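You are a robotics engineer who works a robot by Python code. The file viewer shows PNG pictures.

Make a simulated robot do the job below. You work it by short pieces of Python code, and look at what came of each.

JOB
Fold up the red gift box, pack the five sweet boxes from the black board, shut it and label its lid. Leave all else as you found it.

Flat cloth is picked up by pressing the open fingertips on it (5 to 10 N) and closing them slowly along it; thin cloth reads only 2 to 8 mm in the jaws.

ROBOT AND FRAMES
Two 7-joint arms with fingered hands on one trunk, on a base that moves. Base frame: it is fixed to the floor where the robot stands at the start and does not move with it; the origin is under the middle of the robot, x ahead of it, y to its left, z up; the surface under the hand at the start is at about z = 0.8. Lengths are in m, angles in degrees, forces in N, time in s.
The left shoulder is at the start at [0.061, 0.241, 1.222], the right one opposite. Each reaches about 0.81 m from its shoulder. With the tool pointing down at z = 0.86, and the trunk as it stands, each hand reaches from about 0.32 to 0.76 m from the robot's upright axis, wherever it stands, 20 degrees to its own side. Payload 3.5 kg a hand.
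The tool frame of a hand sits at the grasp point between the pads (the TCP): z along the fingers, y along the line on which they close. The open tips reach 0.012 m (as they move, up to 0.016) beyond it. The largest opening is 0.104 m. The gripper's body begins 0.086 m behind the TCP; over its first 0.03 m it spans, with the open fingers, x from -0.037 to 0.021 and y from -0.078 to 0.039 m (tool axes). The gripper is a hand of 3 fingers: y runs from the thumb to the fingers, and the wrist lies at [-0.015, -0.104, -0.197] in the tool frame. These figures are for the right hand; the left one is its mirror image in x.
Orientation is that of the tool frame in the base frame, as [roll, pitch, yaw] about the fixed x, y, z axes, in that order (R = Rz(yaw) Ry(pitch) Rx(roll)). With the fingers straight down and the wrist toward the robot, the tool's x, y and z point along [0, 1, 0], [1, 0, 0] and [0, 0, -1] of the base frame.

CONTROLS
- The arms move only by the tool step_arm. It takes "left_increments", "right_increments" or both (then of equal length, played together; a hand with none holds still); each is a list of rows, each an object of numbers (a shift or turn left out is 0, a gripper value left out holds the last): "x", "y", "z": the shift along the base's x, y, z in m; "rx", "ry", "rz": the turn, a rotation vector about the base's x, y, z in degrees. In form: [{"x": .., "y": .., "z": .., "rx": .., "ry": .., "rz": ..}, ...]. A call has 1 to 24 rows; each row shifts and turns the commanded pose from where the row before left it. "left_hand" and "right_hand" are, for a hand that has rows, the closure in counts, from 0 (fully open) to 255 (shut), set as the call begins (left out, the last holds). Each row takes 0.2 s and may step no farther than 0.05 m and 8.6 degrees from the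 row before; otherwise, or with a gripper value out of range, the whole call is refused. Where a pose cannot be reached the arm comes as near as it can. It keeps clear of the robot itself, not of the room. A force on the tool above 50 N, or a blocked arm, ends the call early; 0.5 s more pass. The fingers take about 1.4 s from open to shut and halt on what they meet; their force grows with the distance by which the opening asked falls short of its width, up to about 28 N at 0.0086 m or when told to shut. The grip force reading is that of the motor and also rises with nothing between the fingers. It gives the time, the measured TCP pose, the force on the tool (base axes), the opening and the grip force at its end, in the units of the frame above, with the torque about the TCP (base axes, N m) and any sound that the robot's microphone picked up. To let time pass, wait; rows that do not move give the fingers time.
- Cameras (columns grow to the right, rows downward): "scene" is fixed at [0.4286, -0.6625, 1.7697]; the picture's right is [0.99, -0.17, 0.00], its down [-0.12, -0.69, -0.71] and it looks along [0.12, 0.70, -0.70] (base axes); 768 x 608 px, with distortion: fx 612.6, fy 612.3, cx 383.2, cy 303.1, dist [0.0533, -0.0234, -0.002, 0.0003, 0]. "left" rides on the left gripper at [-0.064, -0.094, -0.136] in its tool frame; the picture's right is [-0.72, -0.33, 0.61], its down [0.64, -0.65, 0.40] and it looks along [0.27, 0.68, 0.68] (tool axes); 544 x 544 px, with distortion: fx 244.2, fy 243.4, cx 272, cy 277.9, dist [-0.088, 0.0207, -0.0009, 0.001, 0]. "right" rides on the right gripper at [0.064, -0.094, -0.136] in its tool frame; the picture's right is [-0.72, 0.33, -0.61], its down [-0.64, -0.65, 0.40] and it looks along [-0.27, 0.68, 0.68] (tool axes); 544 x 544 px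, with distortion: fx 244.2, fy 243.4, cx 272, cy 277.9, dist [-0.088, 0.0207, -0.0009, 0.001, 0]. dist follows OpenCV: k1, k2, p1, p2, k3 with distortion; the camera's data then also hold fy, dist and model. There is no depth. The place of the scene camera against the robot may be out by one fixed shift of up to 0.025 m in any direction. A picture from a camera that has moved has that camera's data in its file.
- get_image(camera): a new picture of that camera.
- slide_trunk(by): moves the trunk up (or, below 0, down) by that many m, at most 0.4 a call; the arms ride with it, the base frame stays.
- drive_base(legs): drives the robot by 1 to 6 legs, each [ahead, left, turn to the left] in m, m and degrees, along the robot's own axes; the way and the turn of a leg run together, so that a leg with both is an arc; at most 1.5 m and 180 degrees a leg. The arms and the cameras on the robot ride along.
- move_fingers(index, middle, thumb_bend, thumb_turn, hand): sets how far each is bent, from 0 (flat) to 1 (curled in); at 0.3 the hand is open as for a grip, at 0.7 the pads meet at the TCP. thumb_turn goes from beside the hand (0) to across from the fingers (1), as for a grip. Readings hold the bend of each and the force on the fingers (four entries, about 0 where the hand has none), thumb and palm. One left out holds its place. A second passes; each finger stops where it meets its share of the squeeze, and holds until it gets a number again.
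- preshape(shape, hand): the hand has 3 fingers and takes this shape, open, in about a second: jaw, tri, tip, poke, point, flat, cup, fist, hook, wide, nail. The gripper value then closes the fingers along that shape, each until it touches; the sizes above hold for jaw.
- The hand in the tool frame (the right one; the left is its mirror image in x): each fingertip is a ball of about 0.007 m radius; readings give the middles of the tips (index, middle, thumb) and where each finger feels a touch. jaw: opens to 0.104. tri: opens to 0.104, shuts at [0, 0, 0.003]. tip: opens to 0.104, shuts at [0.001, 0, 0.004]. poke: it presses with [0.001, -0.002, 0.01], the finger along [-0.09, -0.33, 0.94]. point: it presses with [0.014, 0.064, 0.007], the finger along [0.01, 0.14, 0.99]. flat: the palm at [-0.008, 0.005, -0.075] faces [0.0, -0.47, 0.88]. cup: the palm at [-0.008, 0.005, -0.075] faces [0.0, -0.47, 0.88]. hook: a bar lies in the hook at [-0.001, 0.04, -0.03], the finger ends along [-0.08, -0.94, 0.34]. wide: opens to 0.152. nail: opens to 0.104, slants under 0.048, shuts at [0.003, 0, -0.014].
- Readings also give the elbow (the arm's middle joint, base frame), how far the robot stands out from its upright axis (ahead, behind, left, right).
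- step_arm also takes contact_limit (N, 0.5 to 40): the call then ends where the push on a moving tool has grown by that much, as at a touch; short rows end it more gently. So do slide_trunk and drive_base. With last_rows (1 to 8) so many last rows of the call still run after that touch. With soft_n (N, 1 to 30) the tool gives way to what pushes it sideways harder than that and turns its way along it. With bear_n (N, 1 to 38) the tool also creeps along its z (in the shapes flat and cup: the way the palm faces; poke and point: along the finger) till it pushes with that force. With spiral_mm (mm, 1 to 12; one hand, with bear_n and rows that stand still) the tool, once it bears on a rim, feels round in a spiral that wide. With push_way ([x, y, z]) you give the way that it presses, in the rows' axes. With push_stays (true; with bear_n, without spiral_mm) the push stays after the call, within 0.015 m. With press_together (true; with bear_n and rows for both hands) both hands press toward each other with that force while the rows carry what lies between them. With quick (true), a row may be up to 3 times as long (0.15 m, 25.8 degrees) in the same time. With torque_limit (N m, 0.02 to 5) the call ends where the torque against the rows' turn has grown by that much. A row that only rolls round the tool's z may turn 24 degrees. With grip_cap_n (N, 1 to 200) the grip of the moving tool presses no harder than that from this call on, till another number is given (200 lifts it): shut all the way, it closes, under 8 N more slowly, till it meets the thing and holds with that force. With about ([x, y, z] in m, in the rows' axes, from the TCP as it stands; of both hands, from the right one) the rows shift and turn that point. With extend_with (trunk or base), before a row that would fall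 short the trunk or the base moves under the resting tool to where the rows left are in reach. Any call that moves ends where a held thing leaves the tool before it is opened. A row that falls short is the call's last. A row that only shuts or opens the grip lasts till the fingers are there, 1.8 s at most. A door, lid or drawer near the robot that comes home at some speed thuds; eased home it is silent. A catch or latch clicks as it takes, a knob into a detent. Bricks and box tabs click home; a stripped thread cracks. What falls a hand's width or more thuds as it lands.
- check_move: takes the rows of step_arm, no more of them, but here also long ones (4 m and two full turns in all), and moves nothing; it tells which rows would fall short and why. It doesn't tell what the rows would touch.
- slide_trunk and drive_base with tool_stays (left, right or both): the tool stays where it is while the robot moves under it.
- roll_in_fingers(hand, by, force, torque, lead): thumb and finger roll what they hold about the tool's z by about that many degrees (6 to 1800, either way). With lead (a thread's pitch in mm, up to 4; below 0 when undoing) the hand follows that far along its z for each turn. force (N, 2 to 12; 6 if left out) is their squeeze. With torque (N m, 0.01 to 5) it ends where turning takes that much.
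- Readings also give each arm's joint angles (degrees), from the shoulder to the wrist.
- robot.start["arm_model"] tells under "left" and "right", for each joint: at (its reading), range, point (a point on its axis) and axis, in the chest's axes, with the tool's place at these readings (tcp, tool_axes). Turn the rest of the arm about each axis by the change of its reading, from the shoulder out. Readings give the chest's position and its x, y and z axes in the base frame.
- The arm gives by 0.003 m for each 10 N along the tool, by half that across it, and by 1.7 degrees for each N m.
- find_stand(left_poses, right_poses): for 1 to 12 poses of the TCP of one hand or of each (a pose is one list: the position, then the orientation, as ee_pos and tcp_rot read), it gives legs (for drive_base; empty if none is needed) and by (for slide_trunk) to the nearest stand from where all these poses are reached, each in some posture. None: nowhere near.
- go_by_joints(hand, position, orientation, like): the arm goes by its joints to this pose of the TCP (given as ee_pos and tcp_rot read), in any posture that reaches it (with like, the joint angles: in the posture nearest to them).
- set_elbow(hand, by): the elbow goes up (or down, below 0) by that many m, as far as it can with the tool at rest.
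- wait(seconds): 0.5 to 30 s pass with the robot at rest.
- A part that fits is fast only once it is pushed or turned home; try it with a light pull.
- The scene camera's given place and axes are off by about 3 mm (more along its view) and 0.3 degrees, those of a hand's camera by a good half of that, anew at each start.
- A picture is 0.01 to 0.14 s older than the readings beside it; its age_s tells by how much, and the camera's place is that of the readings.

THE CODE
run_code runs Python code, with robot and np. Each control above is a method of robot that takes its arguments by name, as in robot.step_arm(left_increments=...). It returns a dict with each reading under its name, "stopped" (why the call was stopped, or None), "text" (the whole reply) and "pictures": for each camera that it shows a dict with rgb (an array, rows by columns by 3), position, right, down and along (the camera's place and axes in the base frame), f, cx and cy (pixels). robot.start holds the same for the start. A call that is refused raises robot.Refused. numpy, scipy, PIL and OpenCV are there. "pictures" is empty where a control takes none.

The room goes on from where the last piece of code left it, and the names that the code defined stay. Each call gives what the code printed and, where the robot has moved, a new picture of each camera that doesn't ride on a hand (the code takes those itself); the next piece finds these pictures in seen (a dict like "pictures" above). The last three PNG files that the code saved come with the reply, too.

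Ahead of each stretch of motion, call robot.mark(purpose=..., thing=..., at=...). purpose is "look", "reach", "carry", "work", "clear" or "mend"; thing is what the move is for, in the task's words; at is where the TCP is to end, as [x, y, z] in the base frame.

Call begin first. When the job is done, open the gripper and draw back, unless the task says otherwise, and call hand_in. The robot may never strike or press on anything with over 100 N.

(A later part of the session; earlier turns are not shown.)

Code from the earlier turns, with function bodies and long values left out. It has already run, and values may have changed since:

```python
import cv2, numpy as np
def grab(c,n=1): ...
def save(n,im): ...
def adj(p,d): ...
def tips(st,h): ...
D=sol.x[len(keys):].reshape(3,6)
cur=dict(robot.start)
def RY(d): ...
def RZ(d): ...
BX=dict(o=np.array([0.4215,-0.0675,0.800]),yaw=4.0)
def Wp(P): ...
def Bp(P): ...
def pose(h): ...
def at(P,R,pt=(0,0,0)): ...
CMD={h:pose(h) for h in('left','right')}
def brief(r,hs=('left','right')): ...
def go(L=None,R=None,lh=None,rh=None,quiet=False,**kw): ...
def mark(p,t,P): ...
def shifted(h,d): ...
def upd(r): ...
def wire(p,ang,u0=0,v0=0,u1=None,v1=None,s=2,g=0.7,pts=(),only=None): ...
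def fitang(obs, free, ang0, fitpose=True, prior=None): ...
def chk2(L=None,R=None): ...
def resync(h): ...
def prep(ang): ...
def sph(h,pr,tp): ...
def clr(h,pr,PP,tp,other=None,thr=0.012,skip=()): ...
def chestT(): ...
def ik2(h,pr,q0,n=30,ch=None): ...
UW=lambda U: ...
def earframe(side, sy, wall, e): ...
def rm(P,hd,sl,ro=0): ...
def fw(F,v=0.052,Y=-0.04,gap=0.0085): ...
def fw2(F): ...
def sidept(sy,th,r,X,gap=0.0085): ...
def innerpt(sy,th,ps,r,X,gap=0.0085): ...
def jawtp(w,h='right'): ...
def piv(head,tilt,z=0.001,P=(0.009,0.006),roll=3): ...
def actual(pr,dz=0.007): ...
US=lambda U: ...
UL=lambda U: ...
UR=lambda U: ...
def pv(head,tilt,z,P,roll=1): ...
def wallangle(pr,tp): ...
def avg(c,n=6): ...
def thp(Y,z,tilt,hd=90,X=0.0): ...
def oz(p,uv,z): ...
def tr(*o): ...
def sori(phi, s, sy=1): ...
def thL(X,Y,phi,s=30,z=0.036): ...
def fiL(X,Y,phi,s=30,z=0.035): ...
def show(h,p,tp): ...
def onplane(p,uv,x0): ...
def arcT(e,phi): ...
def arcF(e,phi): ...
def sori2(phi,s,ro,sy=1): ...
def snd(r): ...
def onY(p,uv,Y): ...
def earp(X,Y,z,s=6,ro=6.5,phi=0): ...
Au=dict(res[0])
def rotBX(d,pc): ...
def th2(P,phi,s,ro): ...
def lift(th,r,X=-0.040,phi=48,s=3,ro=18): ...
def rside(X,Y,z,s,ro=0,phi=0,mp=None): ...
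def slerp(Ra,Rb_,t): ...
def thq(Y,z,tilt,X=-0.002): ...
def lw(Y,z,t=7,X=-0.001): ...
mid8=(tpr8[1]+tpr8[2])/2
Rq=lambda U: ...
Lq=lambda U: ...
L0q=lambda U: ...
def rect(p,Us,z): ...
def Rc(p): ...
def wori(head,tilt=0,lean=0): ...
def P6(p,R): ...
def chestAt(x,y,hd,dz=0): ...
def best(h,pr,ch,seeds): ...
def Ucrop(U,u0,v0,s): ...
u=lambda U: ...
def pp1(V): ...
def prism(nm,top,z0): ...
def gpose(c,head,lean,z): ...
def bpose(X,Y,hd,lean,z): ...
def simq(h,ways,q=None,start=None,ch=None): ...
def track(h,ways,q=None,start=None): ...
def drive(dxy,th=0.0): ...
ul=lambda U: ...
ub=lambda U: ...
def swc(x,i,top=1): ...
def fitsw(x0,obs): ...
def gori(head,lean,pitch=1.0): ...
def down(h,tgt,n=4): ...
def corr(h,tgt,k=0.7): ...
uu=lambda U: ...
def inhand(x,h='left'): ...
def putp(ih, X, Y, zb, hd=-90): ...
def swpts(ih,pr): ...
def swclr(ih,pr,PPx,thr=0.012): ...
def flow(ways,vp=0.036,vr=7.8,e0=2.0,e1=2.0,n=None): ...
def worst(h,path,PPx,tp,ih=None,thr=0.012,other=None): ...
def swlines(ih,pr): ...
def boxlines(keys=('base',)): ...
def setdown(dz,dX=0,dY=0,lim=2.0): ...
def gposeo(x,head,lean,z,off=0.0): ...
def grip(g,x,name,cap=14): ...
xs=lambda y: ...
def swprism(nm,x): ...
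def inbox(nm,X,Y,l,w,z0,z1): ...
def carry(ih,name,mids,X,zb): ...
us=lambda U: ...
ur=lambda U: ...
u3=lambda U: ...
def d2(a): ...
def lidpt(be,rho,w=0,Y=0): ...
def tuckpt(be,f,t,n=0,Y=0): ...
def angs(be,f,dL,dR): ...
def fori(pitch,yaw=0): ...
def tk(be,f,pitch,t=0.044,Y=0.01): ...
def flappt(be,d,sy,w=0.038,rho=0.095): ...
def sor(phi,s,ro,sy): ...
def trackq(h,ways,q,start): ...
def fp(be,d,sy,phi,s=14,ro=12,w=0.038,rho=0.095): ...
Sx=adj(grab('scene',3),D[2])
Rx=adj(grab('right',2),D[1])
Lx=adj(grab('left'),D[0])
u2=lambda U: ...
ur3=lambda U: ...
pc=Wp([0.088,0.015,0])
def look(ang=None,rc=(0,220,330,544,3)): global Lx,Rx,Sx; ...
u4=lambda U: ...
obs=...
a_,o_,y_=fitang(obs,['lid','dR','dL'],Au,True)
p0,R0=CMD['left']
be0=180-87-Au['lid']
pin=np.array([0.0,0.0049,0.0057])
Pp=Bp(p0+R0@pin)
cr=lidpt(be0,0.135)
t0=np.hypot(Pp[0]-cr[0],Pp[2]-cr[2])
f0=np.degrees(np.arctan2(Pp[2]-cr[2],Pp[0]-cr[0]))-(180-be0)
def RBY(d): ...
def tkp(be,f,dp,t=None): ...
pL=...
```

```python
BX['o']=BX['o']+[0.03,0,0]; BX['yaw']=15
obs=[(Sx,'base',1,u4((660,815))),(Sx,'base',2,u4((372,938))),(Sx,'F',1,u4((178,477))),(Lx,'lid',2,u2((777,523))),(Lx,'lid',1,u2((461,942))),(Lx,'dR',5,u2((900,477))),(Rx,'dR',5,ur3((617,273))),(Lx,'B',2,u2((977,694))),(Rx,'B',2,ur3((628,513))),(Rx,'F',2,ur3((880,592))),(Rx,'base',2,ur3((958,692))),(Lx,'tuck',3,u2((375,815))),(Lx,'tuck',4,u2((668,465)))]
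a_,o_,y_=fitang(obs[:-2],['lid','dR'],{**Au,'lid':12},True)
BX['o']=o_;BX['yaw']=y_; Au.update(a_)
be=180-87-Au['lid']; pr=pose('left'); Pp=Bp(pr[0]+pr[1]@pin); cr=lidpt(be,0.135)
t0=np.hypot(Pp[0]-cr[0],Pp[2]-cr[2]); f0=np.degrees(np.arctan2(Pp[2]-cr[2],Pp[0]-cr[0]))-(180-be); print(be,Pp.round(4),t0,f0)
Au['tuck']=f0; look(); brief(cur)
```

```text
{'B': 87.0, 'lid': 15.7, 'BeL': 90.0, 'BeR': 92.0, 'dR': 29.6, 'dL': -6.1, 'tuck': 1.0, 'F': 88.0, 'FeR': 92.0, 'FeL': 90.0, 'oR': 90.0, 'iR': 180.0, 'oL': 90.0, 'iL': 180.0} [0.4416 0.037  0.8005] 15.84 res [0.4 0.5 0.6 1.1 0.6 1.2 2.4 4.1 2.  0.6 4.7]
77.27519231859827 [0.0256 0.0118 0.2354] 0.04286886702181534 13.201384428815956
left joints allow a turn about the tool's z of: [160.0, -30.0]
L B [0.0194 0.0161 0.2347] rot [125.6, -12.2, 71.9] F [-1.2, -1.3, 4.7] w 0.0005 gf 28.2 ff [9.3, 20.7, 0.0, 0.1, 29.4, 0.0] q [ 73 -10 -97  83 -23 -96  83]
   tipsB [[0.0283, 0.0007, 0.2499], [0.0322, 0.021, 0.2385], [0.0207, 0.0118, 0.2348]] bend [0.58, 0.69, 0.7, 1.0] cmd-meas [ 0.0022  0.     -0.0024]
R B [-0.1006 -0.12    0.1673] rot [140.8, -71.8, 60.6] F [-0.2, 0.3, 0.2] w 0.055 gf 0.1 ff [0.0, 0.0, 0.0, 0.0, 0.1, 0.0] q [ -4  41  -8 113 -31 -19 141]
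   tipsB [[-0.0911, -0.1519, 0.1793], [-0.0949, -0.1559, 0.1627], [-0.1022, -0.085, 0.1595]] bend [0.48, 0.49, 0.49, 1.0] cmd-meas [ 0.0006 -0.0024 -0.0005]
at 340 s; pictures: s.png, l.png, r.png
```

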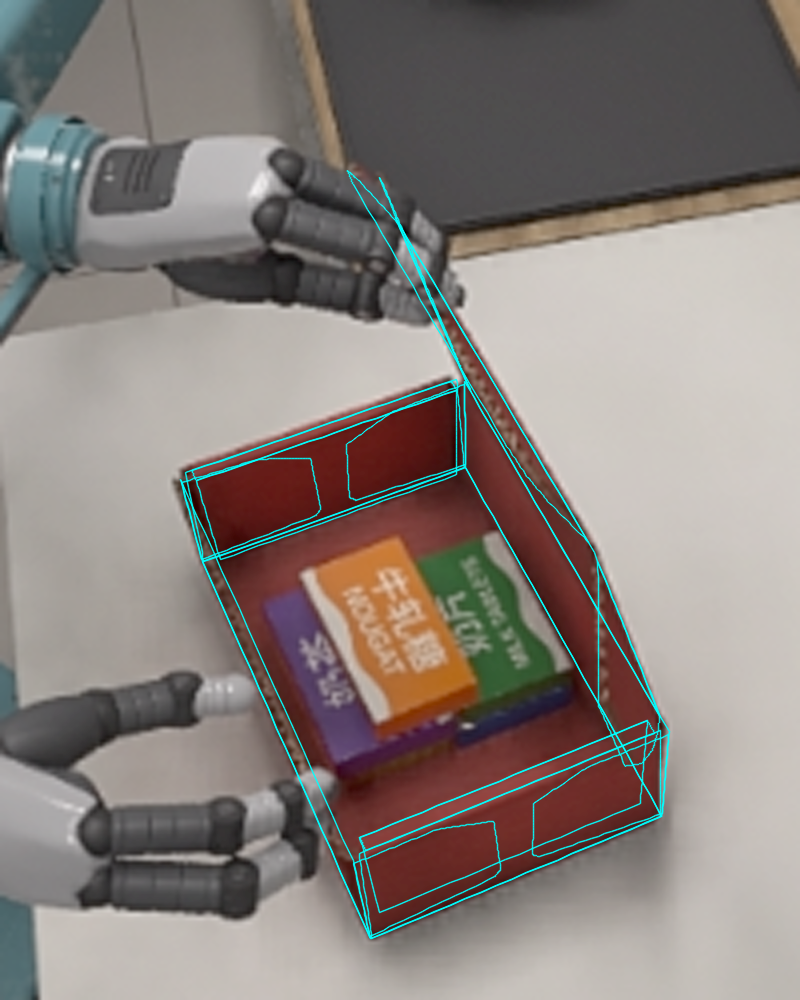

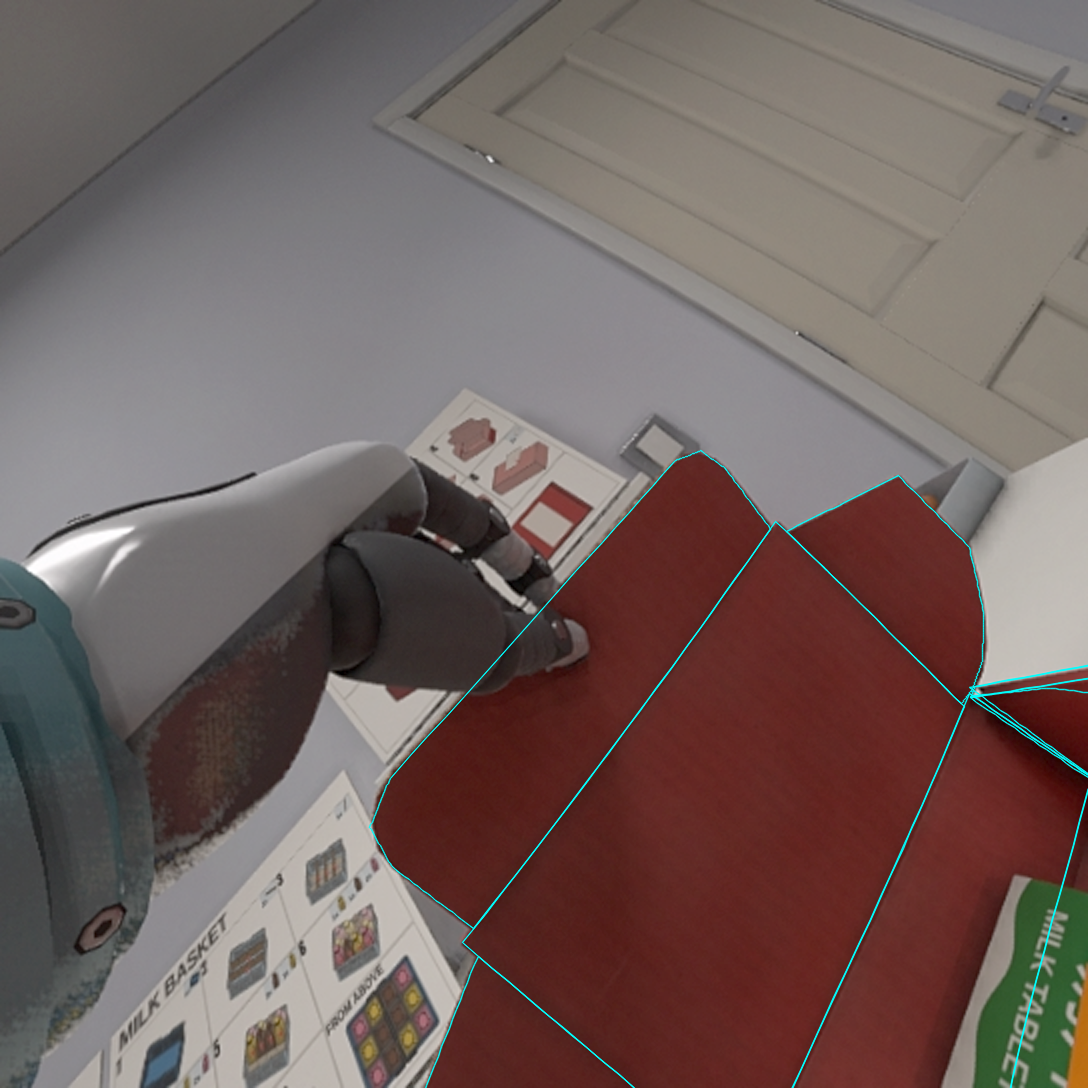

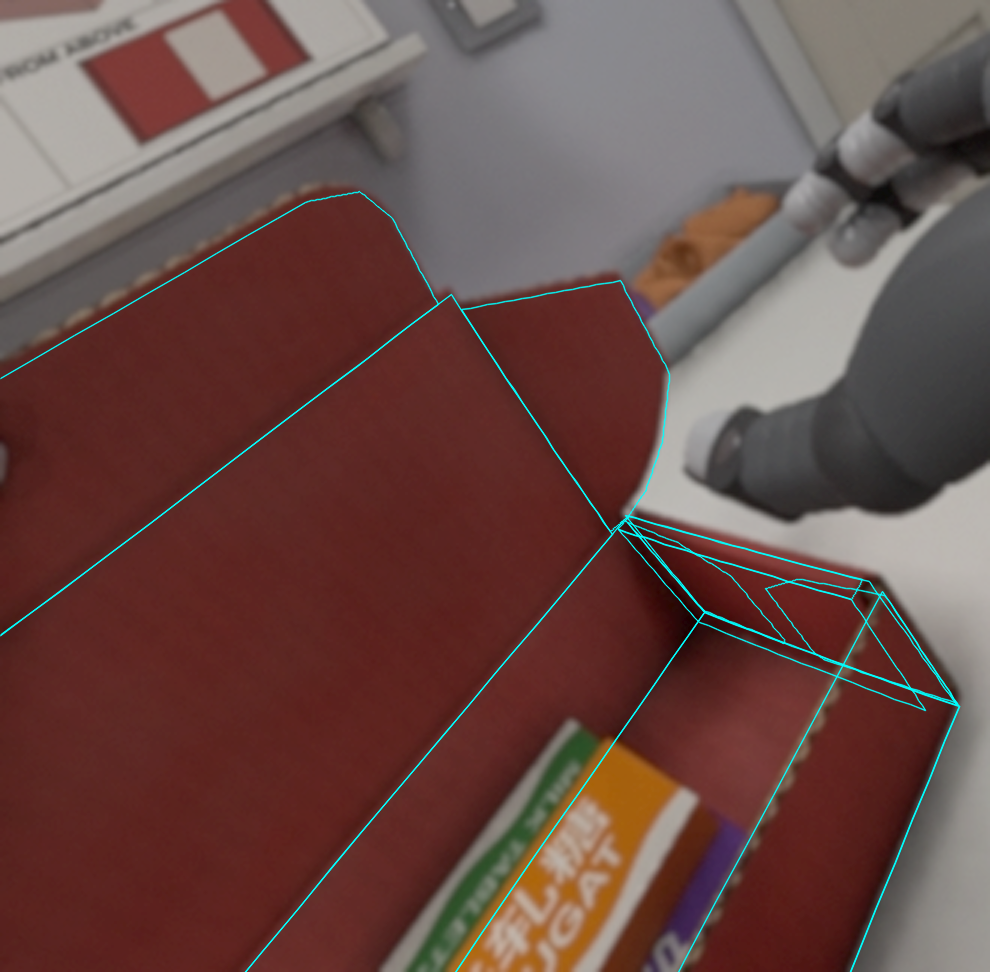

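```python
PP=prep(Au); resync('left'); resync('right')
x0,y0,h0=cur['robot x, y, heading']; tgt=np.array([-0.02,-0.04,0]); th=12-h0
dl=RZ(-h0-th/2)@(tgt-[x0,y0,0])/np.sinc(np.radians(th/2)/np.pi); print(dl,th)
c0,R0c=chestT(); q=np.array(cur['left_joint angles']); b0=np.array([x0,y0,0]); tpR=np.array(cur['right_fingertips']); tpL=np.array(cur['left_fingertips'])
for s in np.linspace(0,1,11):
    b=b0+RZ(h0+s*th/2)@dl*s*np.sinc(np.radians(s*th/2)/np.pi); Rz_=RZ(s*th)
    ch=(b+Rz_@(c0-b0),Rz_@R0c); q,e,el,wr=ik2('left',CMD['left'],q,40,ch)
    pr=(b+Rz_@(CMD['right'][0]-b0),Rz_@CMD['right'][1])
    print(b[:2].round(3),q.round(0),round(e,4),Bp(pr[0]).round(3),clr('right',pr,PP,tpR,sph('left',pose('left'),tpL),0.03))
hold=rside(-0.012,-0.1135,0.076,28,5.5,0,mid8)
print(show('right',hold,jawtp(0.07)),clr('right',hold,PP,jawtp(0.07),thr=0.02))
q,e,el,wr=ik2('right',hold,cur['right_joint angles'],60,ch); print(q.round(0),e)
```

```text
[ 0.03042674 -0.397824    0.        ] 31.7
[-0.024  0.354] [ 73. -10. -97.  82. -24. -97.  83.] 0.0 [-0.1   -0.122  0.167] {}
[-0.033  0.315] [ 73.  -6. -98.  89. -24. -96.  83.] 0.0 [-0.09  -0.142  0.167] {}
[-0.04   0.276] [ 73.  -2. -99.  95. -25. -95.  83.] 0.0 [-0.078 -0.161  0.167] {}
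[-0.046  0.236] [  74.    2. -100.  101.  -25.  -94.   83.] 0.0 [-0.065 -0.179  0.167] {}
[-0.048  0.197] [  75.    6. -101.  106.  -26.  -92.   84.] 0.0 [-0.052 -0.196  0.167] {}
[-0.049  0.157] [  75.   10. -102.  111.  -27.  -90.   84.] 0.0 [-0.037 -0.213  0.167] {}
[-0.048  0.117] [  76.   15. -103.  115.  -28.  -87.   85.] 0.0 [-0.022 -0.228  0.167] {}
[-0.044  0.077] [  77.   19. -104.  119.  -29.  -84.   87.] 0.0 [-0.005 -0.243  0.167] {}
[-0.038  0.038] [  78.   23. -106.  122.  -30.  -80.   88.] 0.0 [ 0.012 -0.257  0.167] {}
[-0.03  -0.001] [  79.   28. -107.  124.  -32.  -75.   90.] 0.0 [ 0.03  -0.27   0.167] {}
[-0.02 -0.04] [  80.   33. -109.  126.  -34.  -70.   92.] 0.0 [ 0.048 -0.282  0.167] {}
[[0.029, -0.106, 0.089], [0.031, -0.114, 0.075], [-0.055, -0.113, 0.077]] {'mid-BeR': 6, 'thb-F': 13, 'thb-FeR': 7, 'idxP-dR': -3, 'idx-dR': -2, 'midP-dR': 0, 'mid-dR': -4, 'idx-oR': 15, 'mid-oR': -2, 'thb-oR': 0, 'idx-sR': 13, 'mid-sR': -2, 'thb-sR': 0, 'idx-iR': 13, 'mid-iR': 0, 'thb-iR': 1}
[ 37.  57. -64.  99. -28.  13. 147.] 2.4446845422222784e-05
at 340 s; pictures: scene
```

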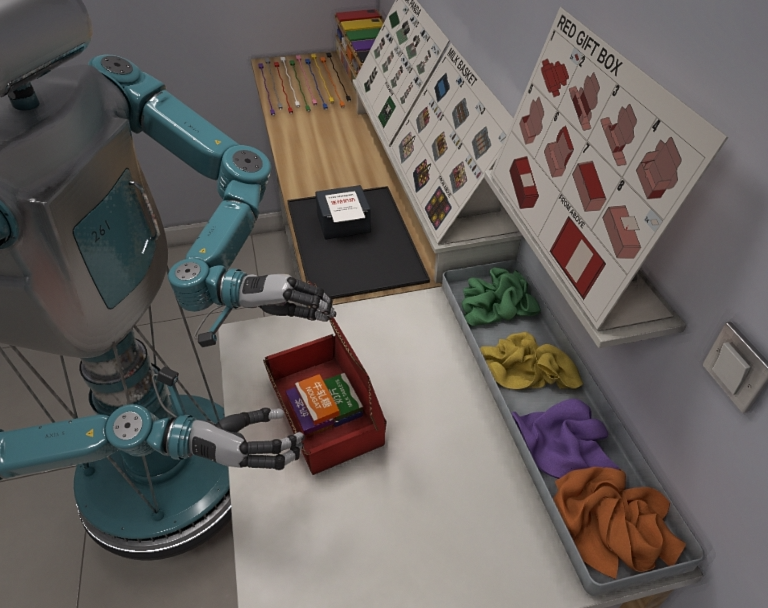

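```python
mark('mend','red gift box',CMD['left'][0])
pl0=pose('left')
r=upd(robot.drive_base(legs=[[float(dl[0]),float(dl[1]),float(th)]],tool_stays='left'))
x1,y1,h1=cur['robot x, y, heading']; print(cur['robot x, y, heading'])
CMD['right']=(np.array([x1,y1,0])+RZ(h1-h0)@(CMD['right'][0]-[x0,y0,0]),RZ(h1-h0)@CMD['right'][1]); CMD['left']=(CMD['left'][0],pose('left')[1])
resync('left'); resync('right'); brief(r); print(pose('left')[0]-pl0[0],cur['left_wrist_torque'])
look(rc=(0,150,400,544,2))
```

```text
[-0.0133, -0.0428, 12.8]
L B [0.0202 0.0155 0.2336] rot [125.8, -12.0, 73.1] F [-0.4, -0.2, 2.2] w 0.0007 gf 27.8 ff [8.6, 23.0, 0.0, 0.0, 31.3, 0.1] q [  80   33 -108  127  -34  -70   92]
   tipsB [[0.0285, -0.0009, 0.2489], [0.0327, 0.0214, 0.236], [0.0207, 0.0107, 0.2344]] bend [0.59, 0.7, 0.7, 1.0] cmd-meas [ 0.001   0.0002 -0.0013]
R B [ 0.0517 -0.2814  0.1678] rot [140.6, -71.8, 93.3] F [0.7, -0.5, -0.6] w 0.055 gf 0.1 ff [0.1, 0.0, 0.0, 0.0, 0.0, 0.1] q [ -4  41  -8 113 -31 -19 141]
   tipsB [[0.0768, -0.3032, 0.1799], [0.0757, -0.3086, 0.1632], [0.0315, -0.2527, 0.1599]] bend [0.48, 0.49, 0.49, 1.0] cmd-meas [ 0.0017 -0.0007 -0.0009]
[ 0.0009 -0.0004 -0.0011] [0.01, 0.18, -0.09]
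at 349 s; pictures: scene, s.png, l.png, r.png
```

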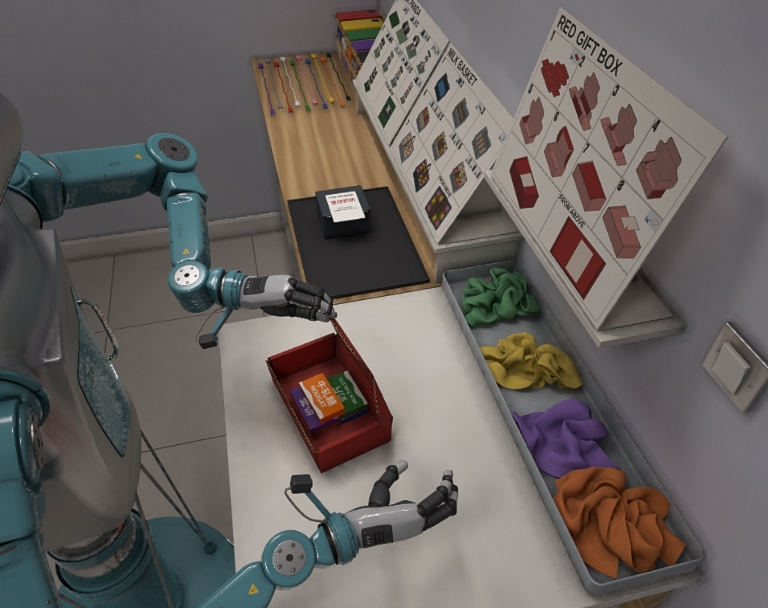

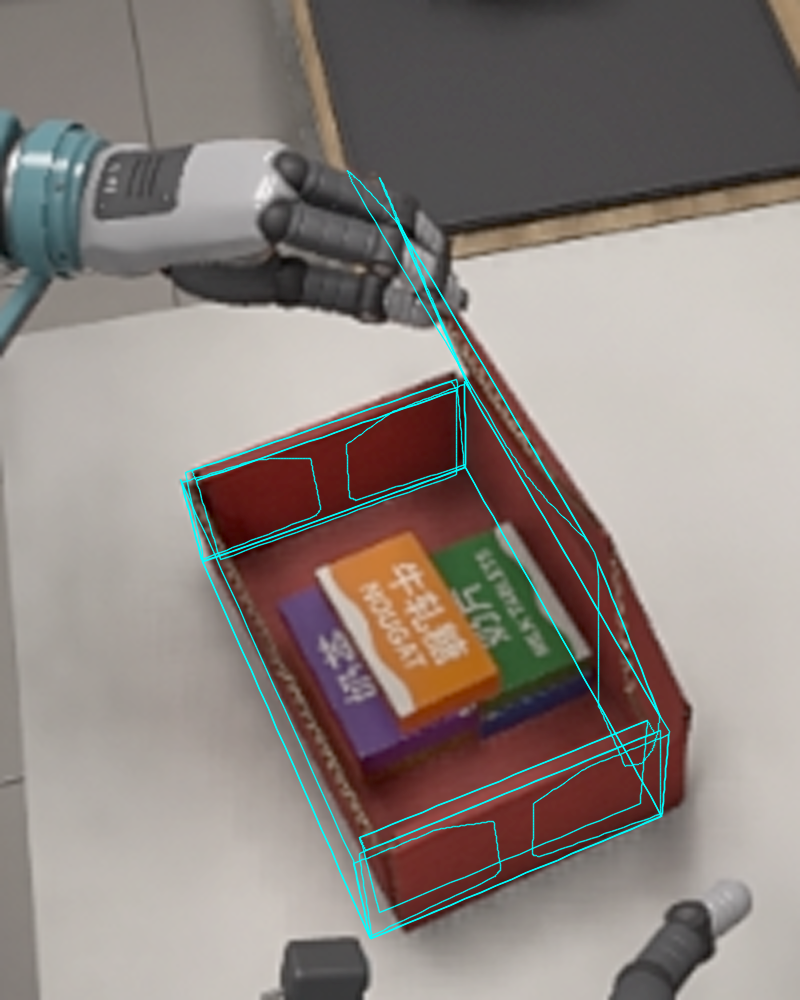

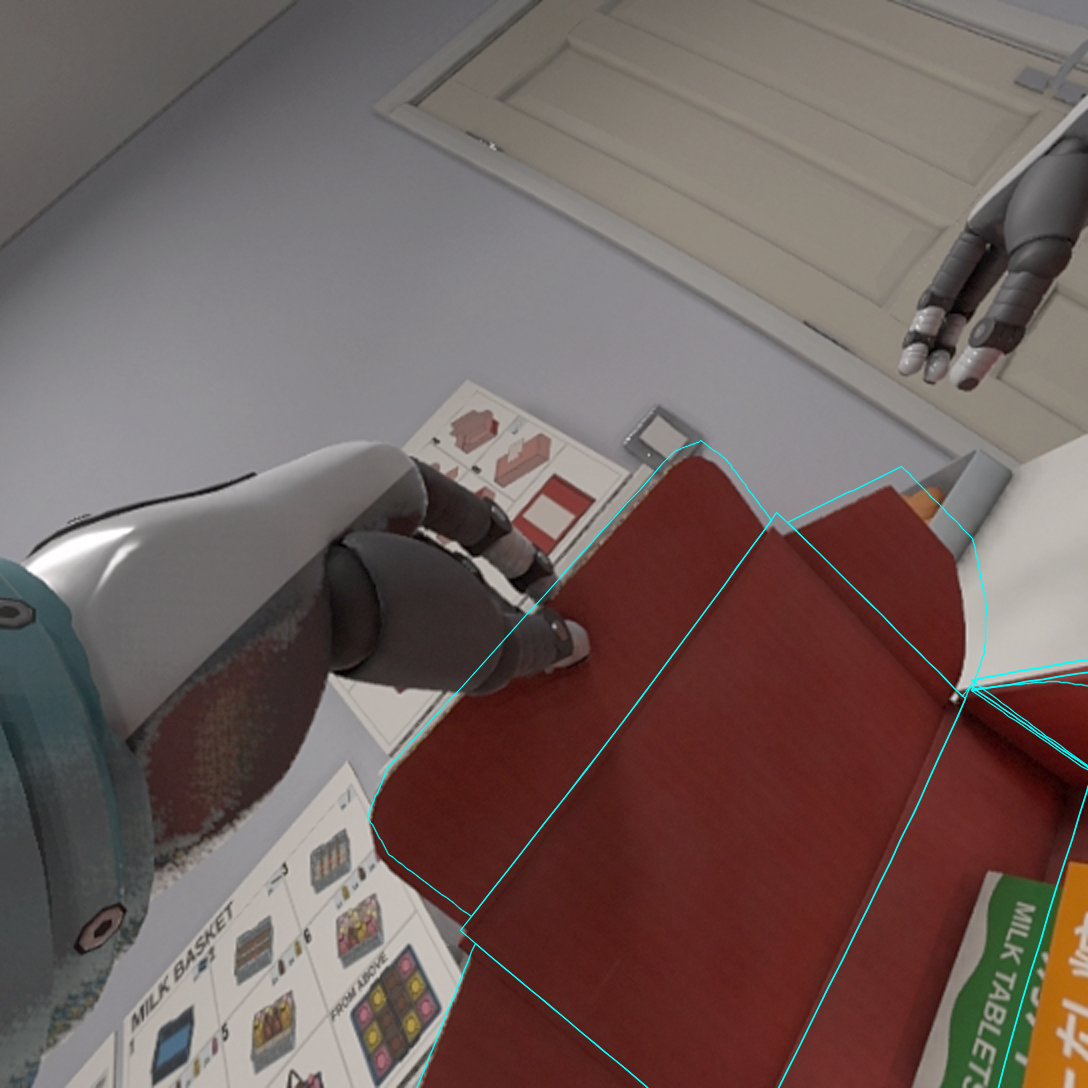

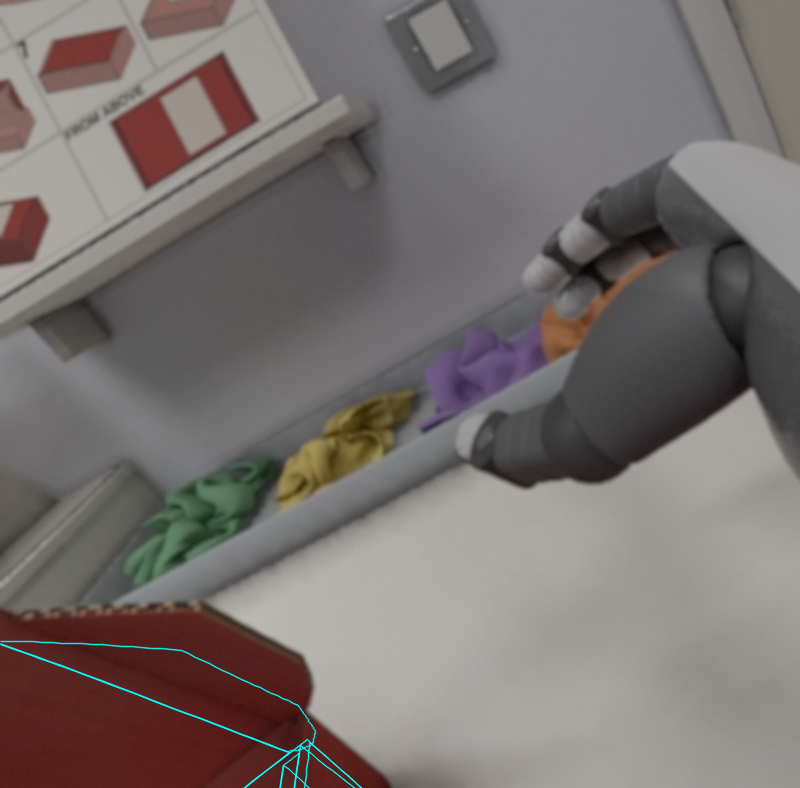

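```python
ur2=lambda U:Ucrop(U,0,150,2)
BX['o']=BX['o']+[0.006,0.002,0]; BX['yaw']=19
obs=[(Sx,'base',1,u4((685,802))),(Sx,'base',2,u4((407,931))),(Sx,'F',1,u4((186,474))),(Lx,'lid',2,u2((770,529))),(Lx,'lid',1,u2((459,945))),(Lx,'dR',5,u2((892,487))),(Rx,'dR',5,ur2((205,603))),(Lx,'B',2,u2((956,697))),(Rx,'base',1,ur2((389,782)))]
a_,o_,y_=fitang(obs,['lid','dR'],{**Au,'lid':18},True)
BX['o']=o_;BX['yaw']=y_; Au.update(a_)
be=180-87-Au['lid']; pr=pose('left'); Pp=Bp(pr[0]+pr[1]@pin); cr=lidpt(be,0.135)
t0=np.hypot(Pp[0]-cr[0],Pp[2]-cr[2]); f0=np.degrees(np.arctan2(Pp[2]-cr[2],Pp[0]-cr[0]))-(180-be); print(be,Pp.round(4),t0,f0); Au['tuck']=f0
PP=prep(Au); wH=0.03; tH=jawtp(wH); mH=(tH[1]+tH[2])/2
for ro in (8,11,14):
    hold=at([-0.036,-0.1135,0.0765],sori2(0,32,ro,-1),mH); print(ro,show('right',hold,tH),clr('right',hold,PP,tH,sph('left',pose('left'),tpL),thr=0.025))
hold=at([-0.036,-0.1135,0.0765],sori2(0,32,11.5,-1),mH)
pre=(hold[0]+[0,0,0.012],hold[1])
pR=flow([CMD['right'],at([-0.035,-0.19,0.125],sori2(12,26,12,-1),mH),pre]); print(len(pR),worst('right',pR,PP,jawtp(0.05),thr=0.02)); t=chk2(R=pR); print(t)
if 'every row' in t:
    mark('reach','red gift box, right wall',hold[0])
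    r=go(R=pR,rh=255*(1-wH/0.104))
    look(rc=(0,150,400,544,2)); save('r.png',wire(Rx,Au,100,200,400,500,3,pts=tips(cur,'right')))
```

```text
{'B': 87.0, 'lid': 19.1, 'BeL': 90.0, 'BeR': 92.0, 'dR': 23.8, 'dL': -6.1, 'tuck': 13.2, 'F': 88.0, 'FeR': 92.0, 'FeL': 90.0, 'oR': 90.0, 'iR': 180.0, 'oL': 90.0, 'iL': 180.0} [0.4505 0.0399 0.8005] 18.85 res [1.6 0.3 2.  2.3 0.6 5.4 0.7 6.5 2.3]
73.85215704279365 [0.0176 0.01   0.2342] 0.04375271420697178 9.506115440422278
8 [[-0.015, -0.105, 0.089], [-0.013, -0.114, 0.074], [-0.059, -0.113, 0.079]] {'thb-F': 11, 'mid-FeR': 14, 'thb-FeR': 8, 'midP-dR': 20, 'mid-dR': 20, 'idx-oR': 15, 'mid-oR': -2, 'thbP-oR': 23, 'thb-oR': 2, 'idx-sR': 12, 'mid-sR': -2, 'thbP-sR': 24, 'thb-sR': 1, 'idx-iR': 12, 'mid-iR': 0, 'thb-iR': 2}
11 [[-0.016, -0.105, 0.089], [-0.013, -0.114, 0.075], [-0.059, -0.113, 0.078]] {'thbP-F': 25, 'thb-F': 10, 'mid-FeR': 15, 'thb-FeR': 7, 'midP-dR': 19, 'mid-dR': 19, 'idx-oR': 16, 'mid-oR': -1, 'thbP-oR': 23, 'thb-oR': 1, 'idx-sR': 13, 'mid-sR': -1, 'thbP-sR': 23, 'thb-sR': 0, 'idx-iR': 13, 'mid-iR': 0, 'thb-iR': 1}
14 [[-0.017, -0.104, 0.09], [-0.013, -0.113, 0.076], [-0.059, -0.114, 0.077]] {'thbP-F': 24, 'thb-F': 9, 'mid-FeR': 16, 'thb-FeR': 6, 'midP-dR': 19, 'mid-dR': 19, 'idx-oR': 17, 'mid-oR': 0, 'thbP-oR': 22, 'thb-oR': -1, 'idx-sR': 14, 'mid-sR': 0, 'thbP-sR': 23, 'thb-sR': -1, 'idx-iR': 14, 'mid-iR': 1, 'thb-iR': 1}
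11 {'midP-dR': (7, 9), 'mid-dR': (7, 9), 'thb-F': (14, 10), 'idxP-dR': (20, 9), 'idx-dR': (20, 9), 'mid-oR': (13, 10), 'thb-oR': (10, 10), 'mid-sR': (13, 10), 'thb-sR': (10, 10), 'mid-iR': (13, 10), 'thb-iR': (11, 10), 'thb-FeR': (16, 10)}
every row is in reach
right fingertips at the last pose, as now bent (base frame): [[0.48, -0.059, 0.904], [0.486, -0.066, 0.89], [0.42, -0.091, 0.888]]
right joints allow a turn about the tool's z of: [10.0, -340.0]
R B [-0.0373 -0.114   0.0935] rot [162.8, -56.1, 129.6] F [0.0, 0.4, 0.4] w 0.0308 gf 0.0 ff [0.0, 0.1, 0.0, 0.0, 0.0, 0.0] q [ 32  57 -57 102 -46  18 156]
   tipsB [[-0.0172, -0.105, 0.1001], [-0.0135, -0.1155, 0.0872], [-0.0599, -0.1152, 0.0877]] bend [0.59, 0.59, 0.59, 1.0] cmd-meas [0.0004 0.0006 0.0015]
at 351 s; pictures: scene, s.png, l.png, r.png
```

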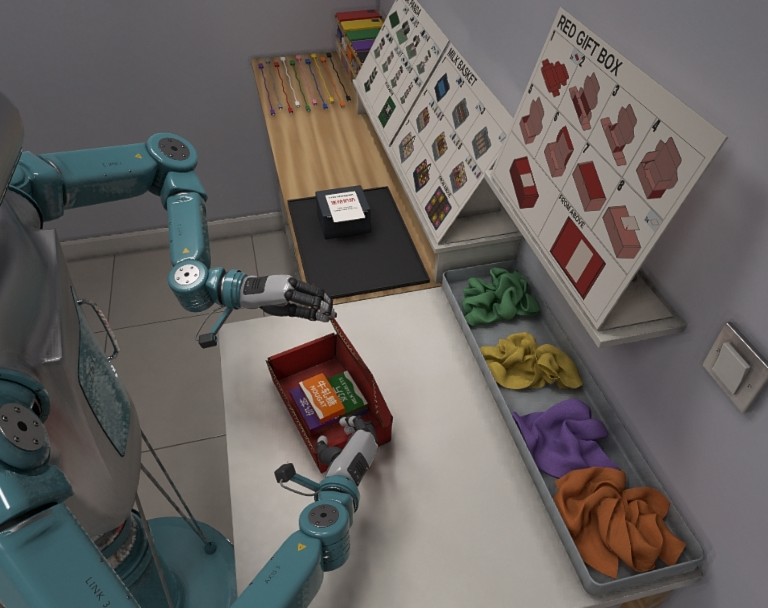

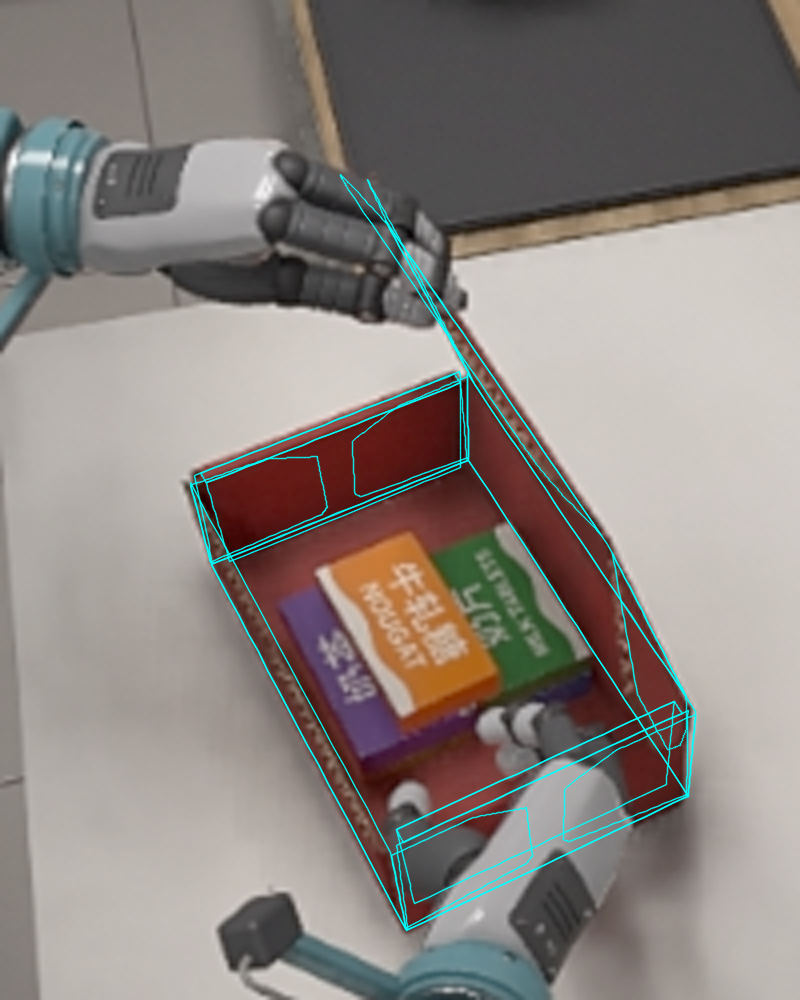

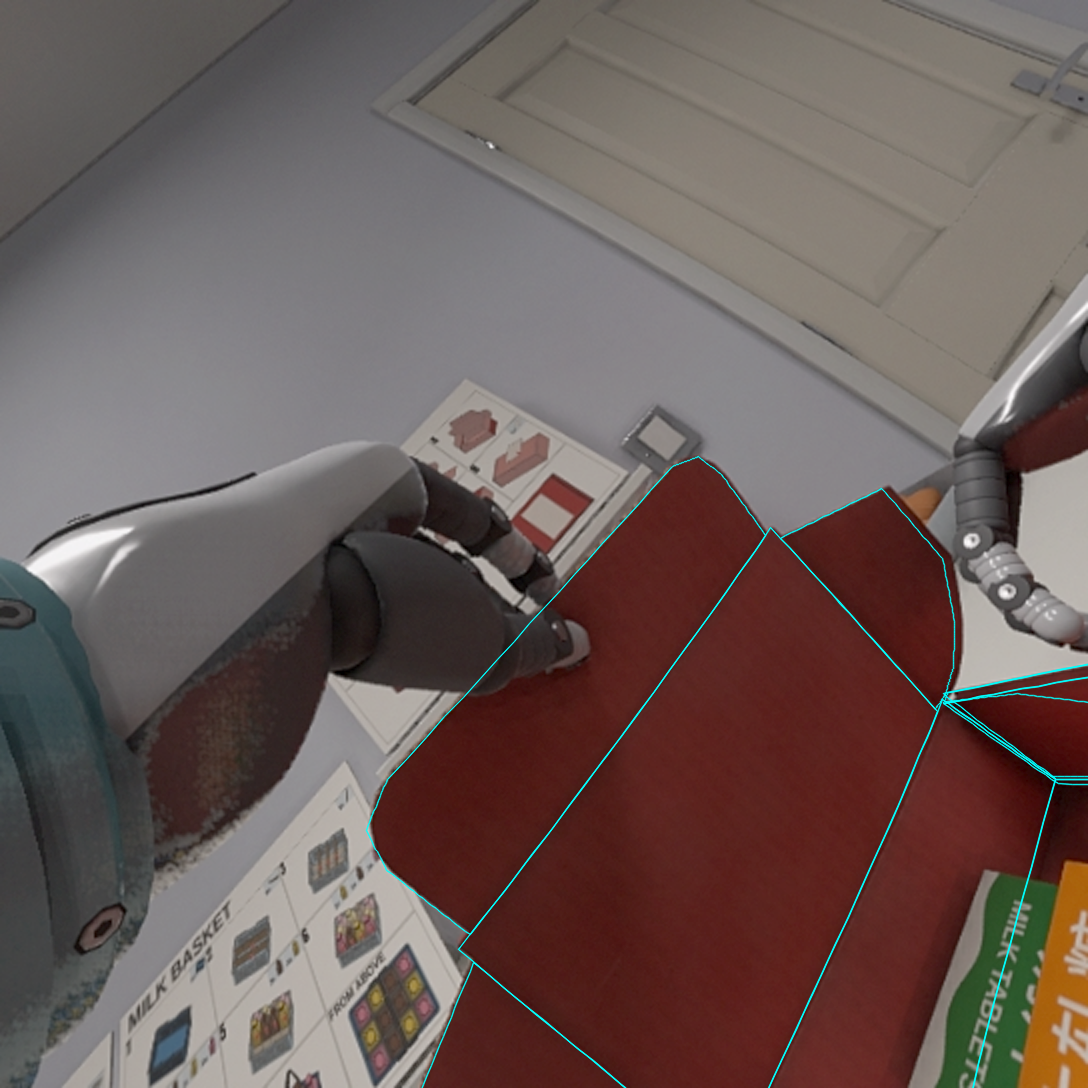

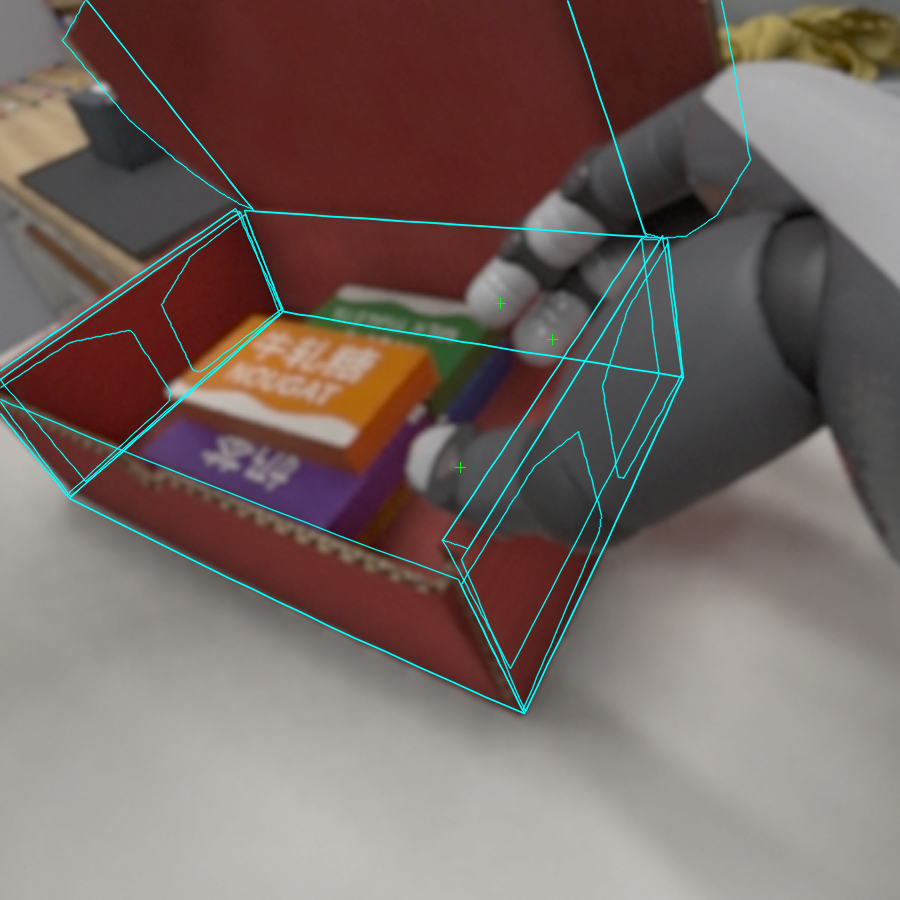

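```python
mark('work','red gift box, right wall',hold[0])
r=go(R=[shifted('right',[0,0.003,-0.008]),shifted('right',[0,0.0035,-0.015]),shifted('right',[0,0.0035,-0.020])]); print(cur.get('right_touch')); brief(cur,['left'])
```

```text
right joints allow a turn about the tool's z of: [10.0, -110.0]
R B [-0.0391 -0.1093  0.0788] rot [162.2, -56.4, 130.5] F [-0.8, 2.3, 9.1] w 0.0305 gf 0.1 ff [0.0, 5.4, 0.1, 0.0, 3.3, 0.0] q [ 30  55 -55  99 -44  19 152]
   tipsB [[-0.0192, -0.1002, 0.0855], [-0.0146, -0.1094, 0.071], [-0.0609, -0.1081, 0.0754]] bend [0.59, 0.57, 0.59, 1.0] cmd-meas [ 0.0026  0.     -0.0038]
[None, [-0.0153, 0.0234, 0.002], [-0.0052, -0.0241, 0.0011]]
right joints allow a turn about the tool's z of: [10.0, -110.0]
L B [0.011  0.0145 0.2336] rot [126.2, -11.9, 72.8] F [0.9, -1.2, 0.2] w 0.0007 gf 28.1 ff [8.6, 21.7, 0.1, 0.0, 30.4, 0.0] q [  80   33 -108  127  -33  -70   92]
   tipsB [[0.0185, -0.0024, 0.2488], [0.0239, 0.0197, 0.2359], [0.0112, 0.0097, 0.2344]] bend [0.59, 0.7, 0.7, 1.0] cmd-meas [ 0.0015  0.0004 -0.0013]
at 352 s; pictures: scene
```

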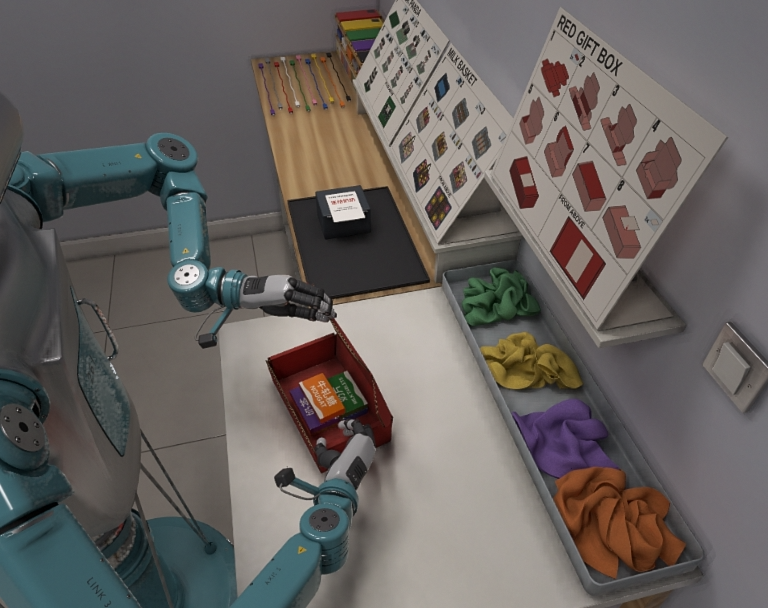

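```python
resync('left'); p0,R0=CMD['left']; be0=180-87-Au['lid']; f0=Au['tuck']
def rigid(be,dl_): return (Wp(lidpt(be,0.135))+RBY(dl_)@(p0-Wp(lidpt(be0,0.135))),RBY(dl_)@R0)
pL=[CMD['left']]+[rigid(be0+(88-be0)*s,22*s) for s in (0.08,0.22,0.4,0.58,0.76,0.91,1.0)]
pR=[shifted('right',[0,-0.0015,-0.004])]
print(worst('left',pL,{k:v for k,v in prep(angs(88,46,-6,27)).items() if k!='tuck'},tpL,thr=0.03,other=sph('right',pose('right'),np.array(cur['right_fingertips'])))); t=chk2(L=pL,R=pR); print(t[:200])
if 'every row' in t:
    mark('work','tuck of the lid',pL[-1][0])
    r=go(L=pL,R=pR); print(cur.get('left_touch'),cur['left_wrist_torque'])
    look(angs(88,f0+22+88-be0,-6,27),rc=(0,0,400,500,2))
```

```text
{}
every row is in reach
left fingertips at the last pose, as now bent (base frame): [[0.484, 0.049, 1.044], [0.486, 0.073, 1.034], [0.479, 0.06, 1.027]]
right fingertips at the last pose, as now bent (b
left joints allow a turn about the tool's z of: [270.0, -160.0] | right joints allow a turn about the tool's z of: [10.0, -110.0]
L B [0.032  0.015  0.2267] rot [107.0, -24.0, 78.6] F [-0.8, -2.8, -0.1] w 0.0012 gf 28.4 ff [12.1, 20.6, 0.1, 0.1, 34.0, 0.1] q [  74   30 -113  114  -62  -72   96]
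   tipsB [[0.0331, -0.0033, 0.2436], [0.043, 0.0192, 0.235], [0.0319, 0.0102, 0.2275]] bend [0.57, 0.7, 0.7, 1.0] cmd-meas [ 0.0012 -0.0003 -0.0008]
R B [-0.0371 -0.109   0.0765] rot [161.9, -56.5, 130.7] F [-1.3, 4.5, 10.8] w 0.0275 gf 1.4 ff [0.0, 7.6, 0.0, 0.1, 4.0, 0.0] q [ 29  54 -54  98 -44  20 151]
   tipsB [[-0.0184, -0.0999, 0.0835], [-0.0131, -0.1082, 0.0699], [-0.0551, -0.1069, 0.0743]] bend [0.6, 0.58, 0.6, 1.0] cmd-meas [ 0.0012 -0.0023 -0.0055]
[[-0.0093, 0.0229, -0.0004], [0.0088, 0.0025, 0.0042], [0.0004, 0.0024, 0.0093]] [-0.07, 0.33, -0.01]
at 354 s; pictures: scene, s.png, l.png, r.png
```

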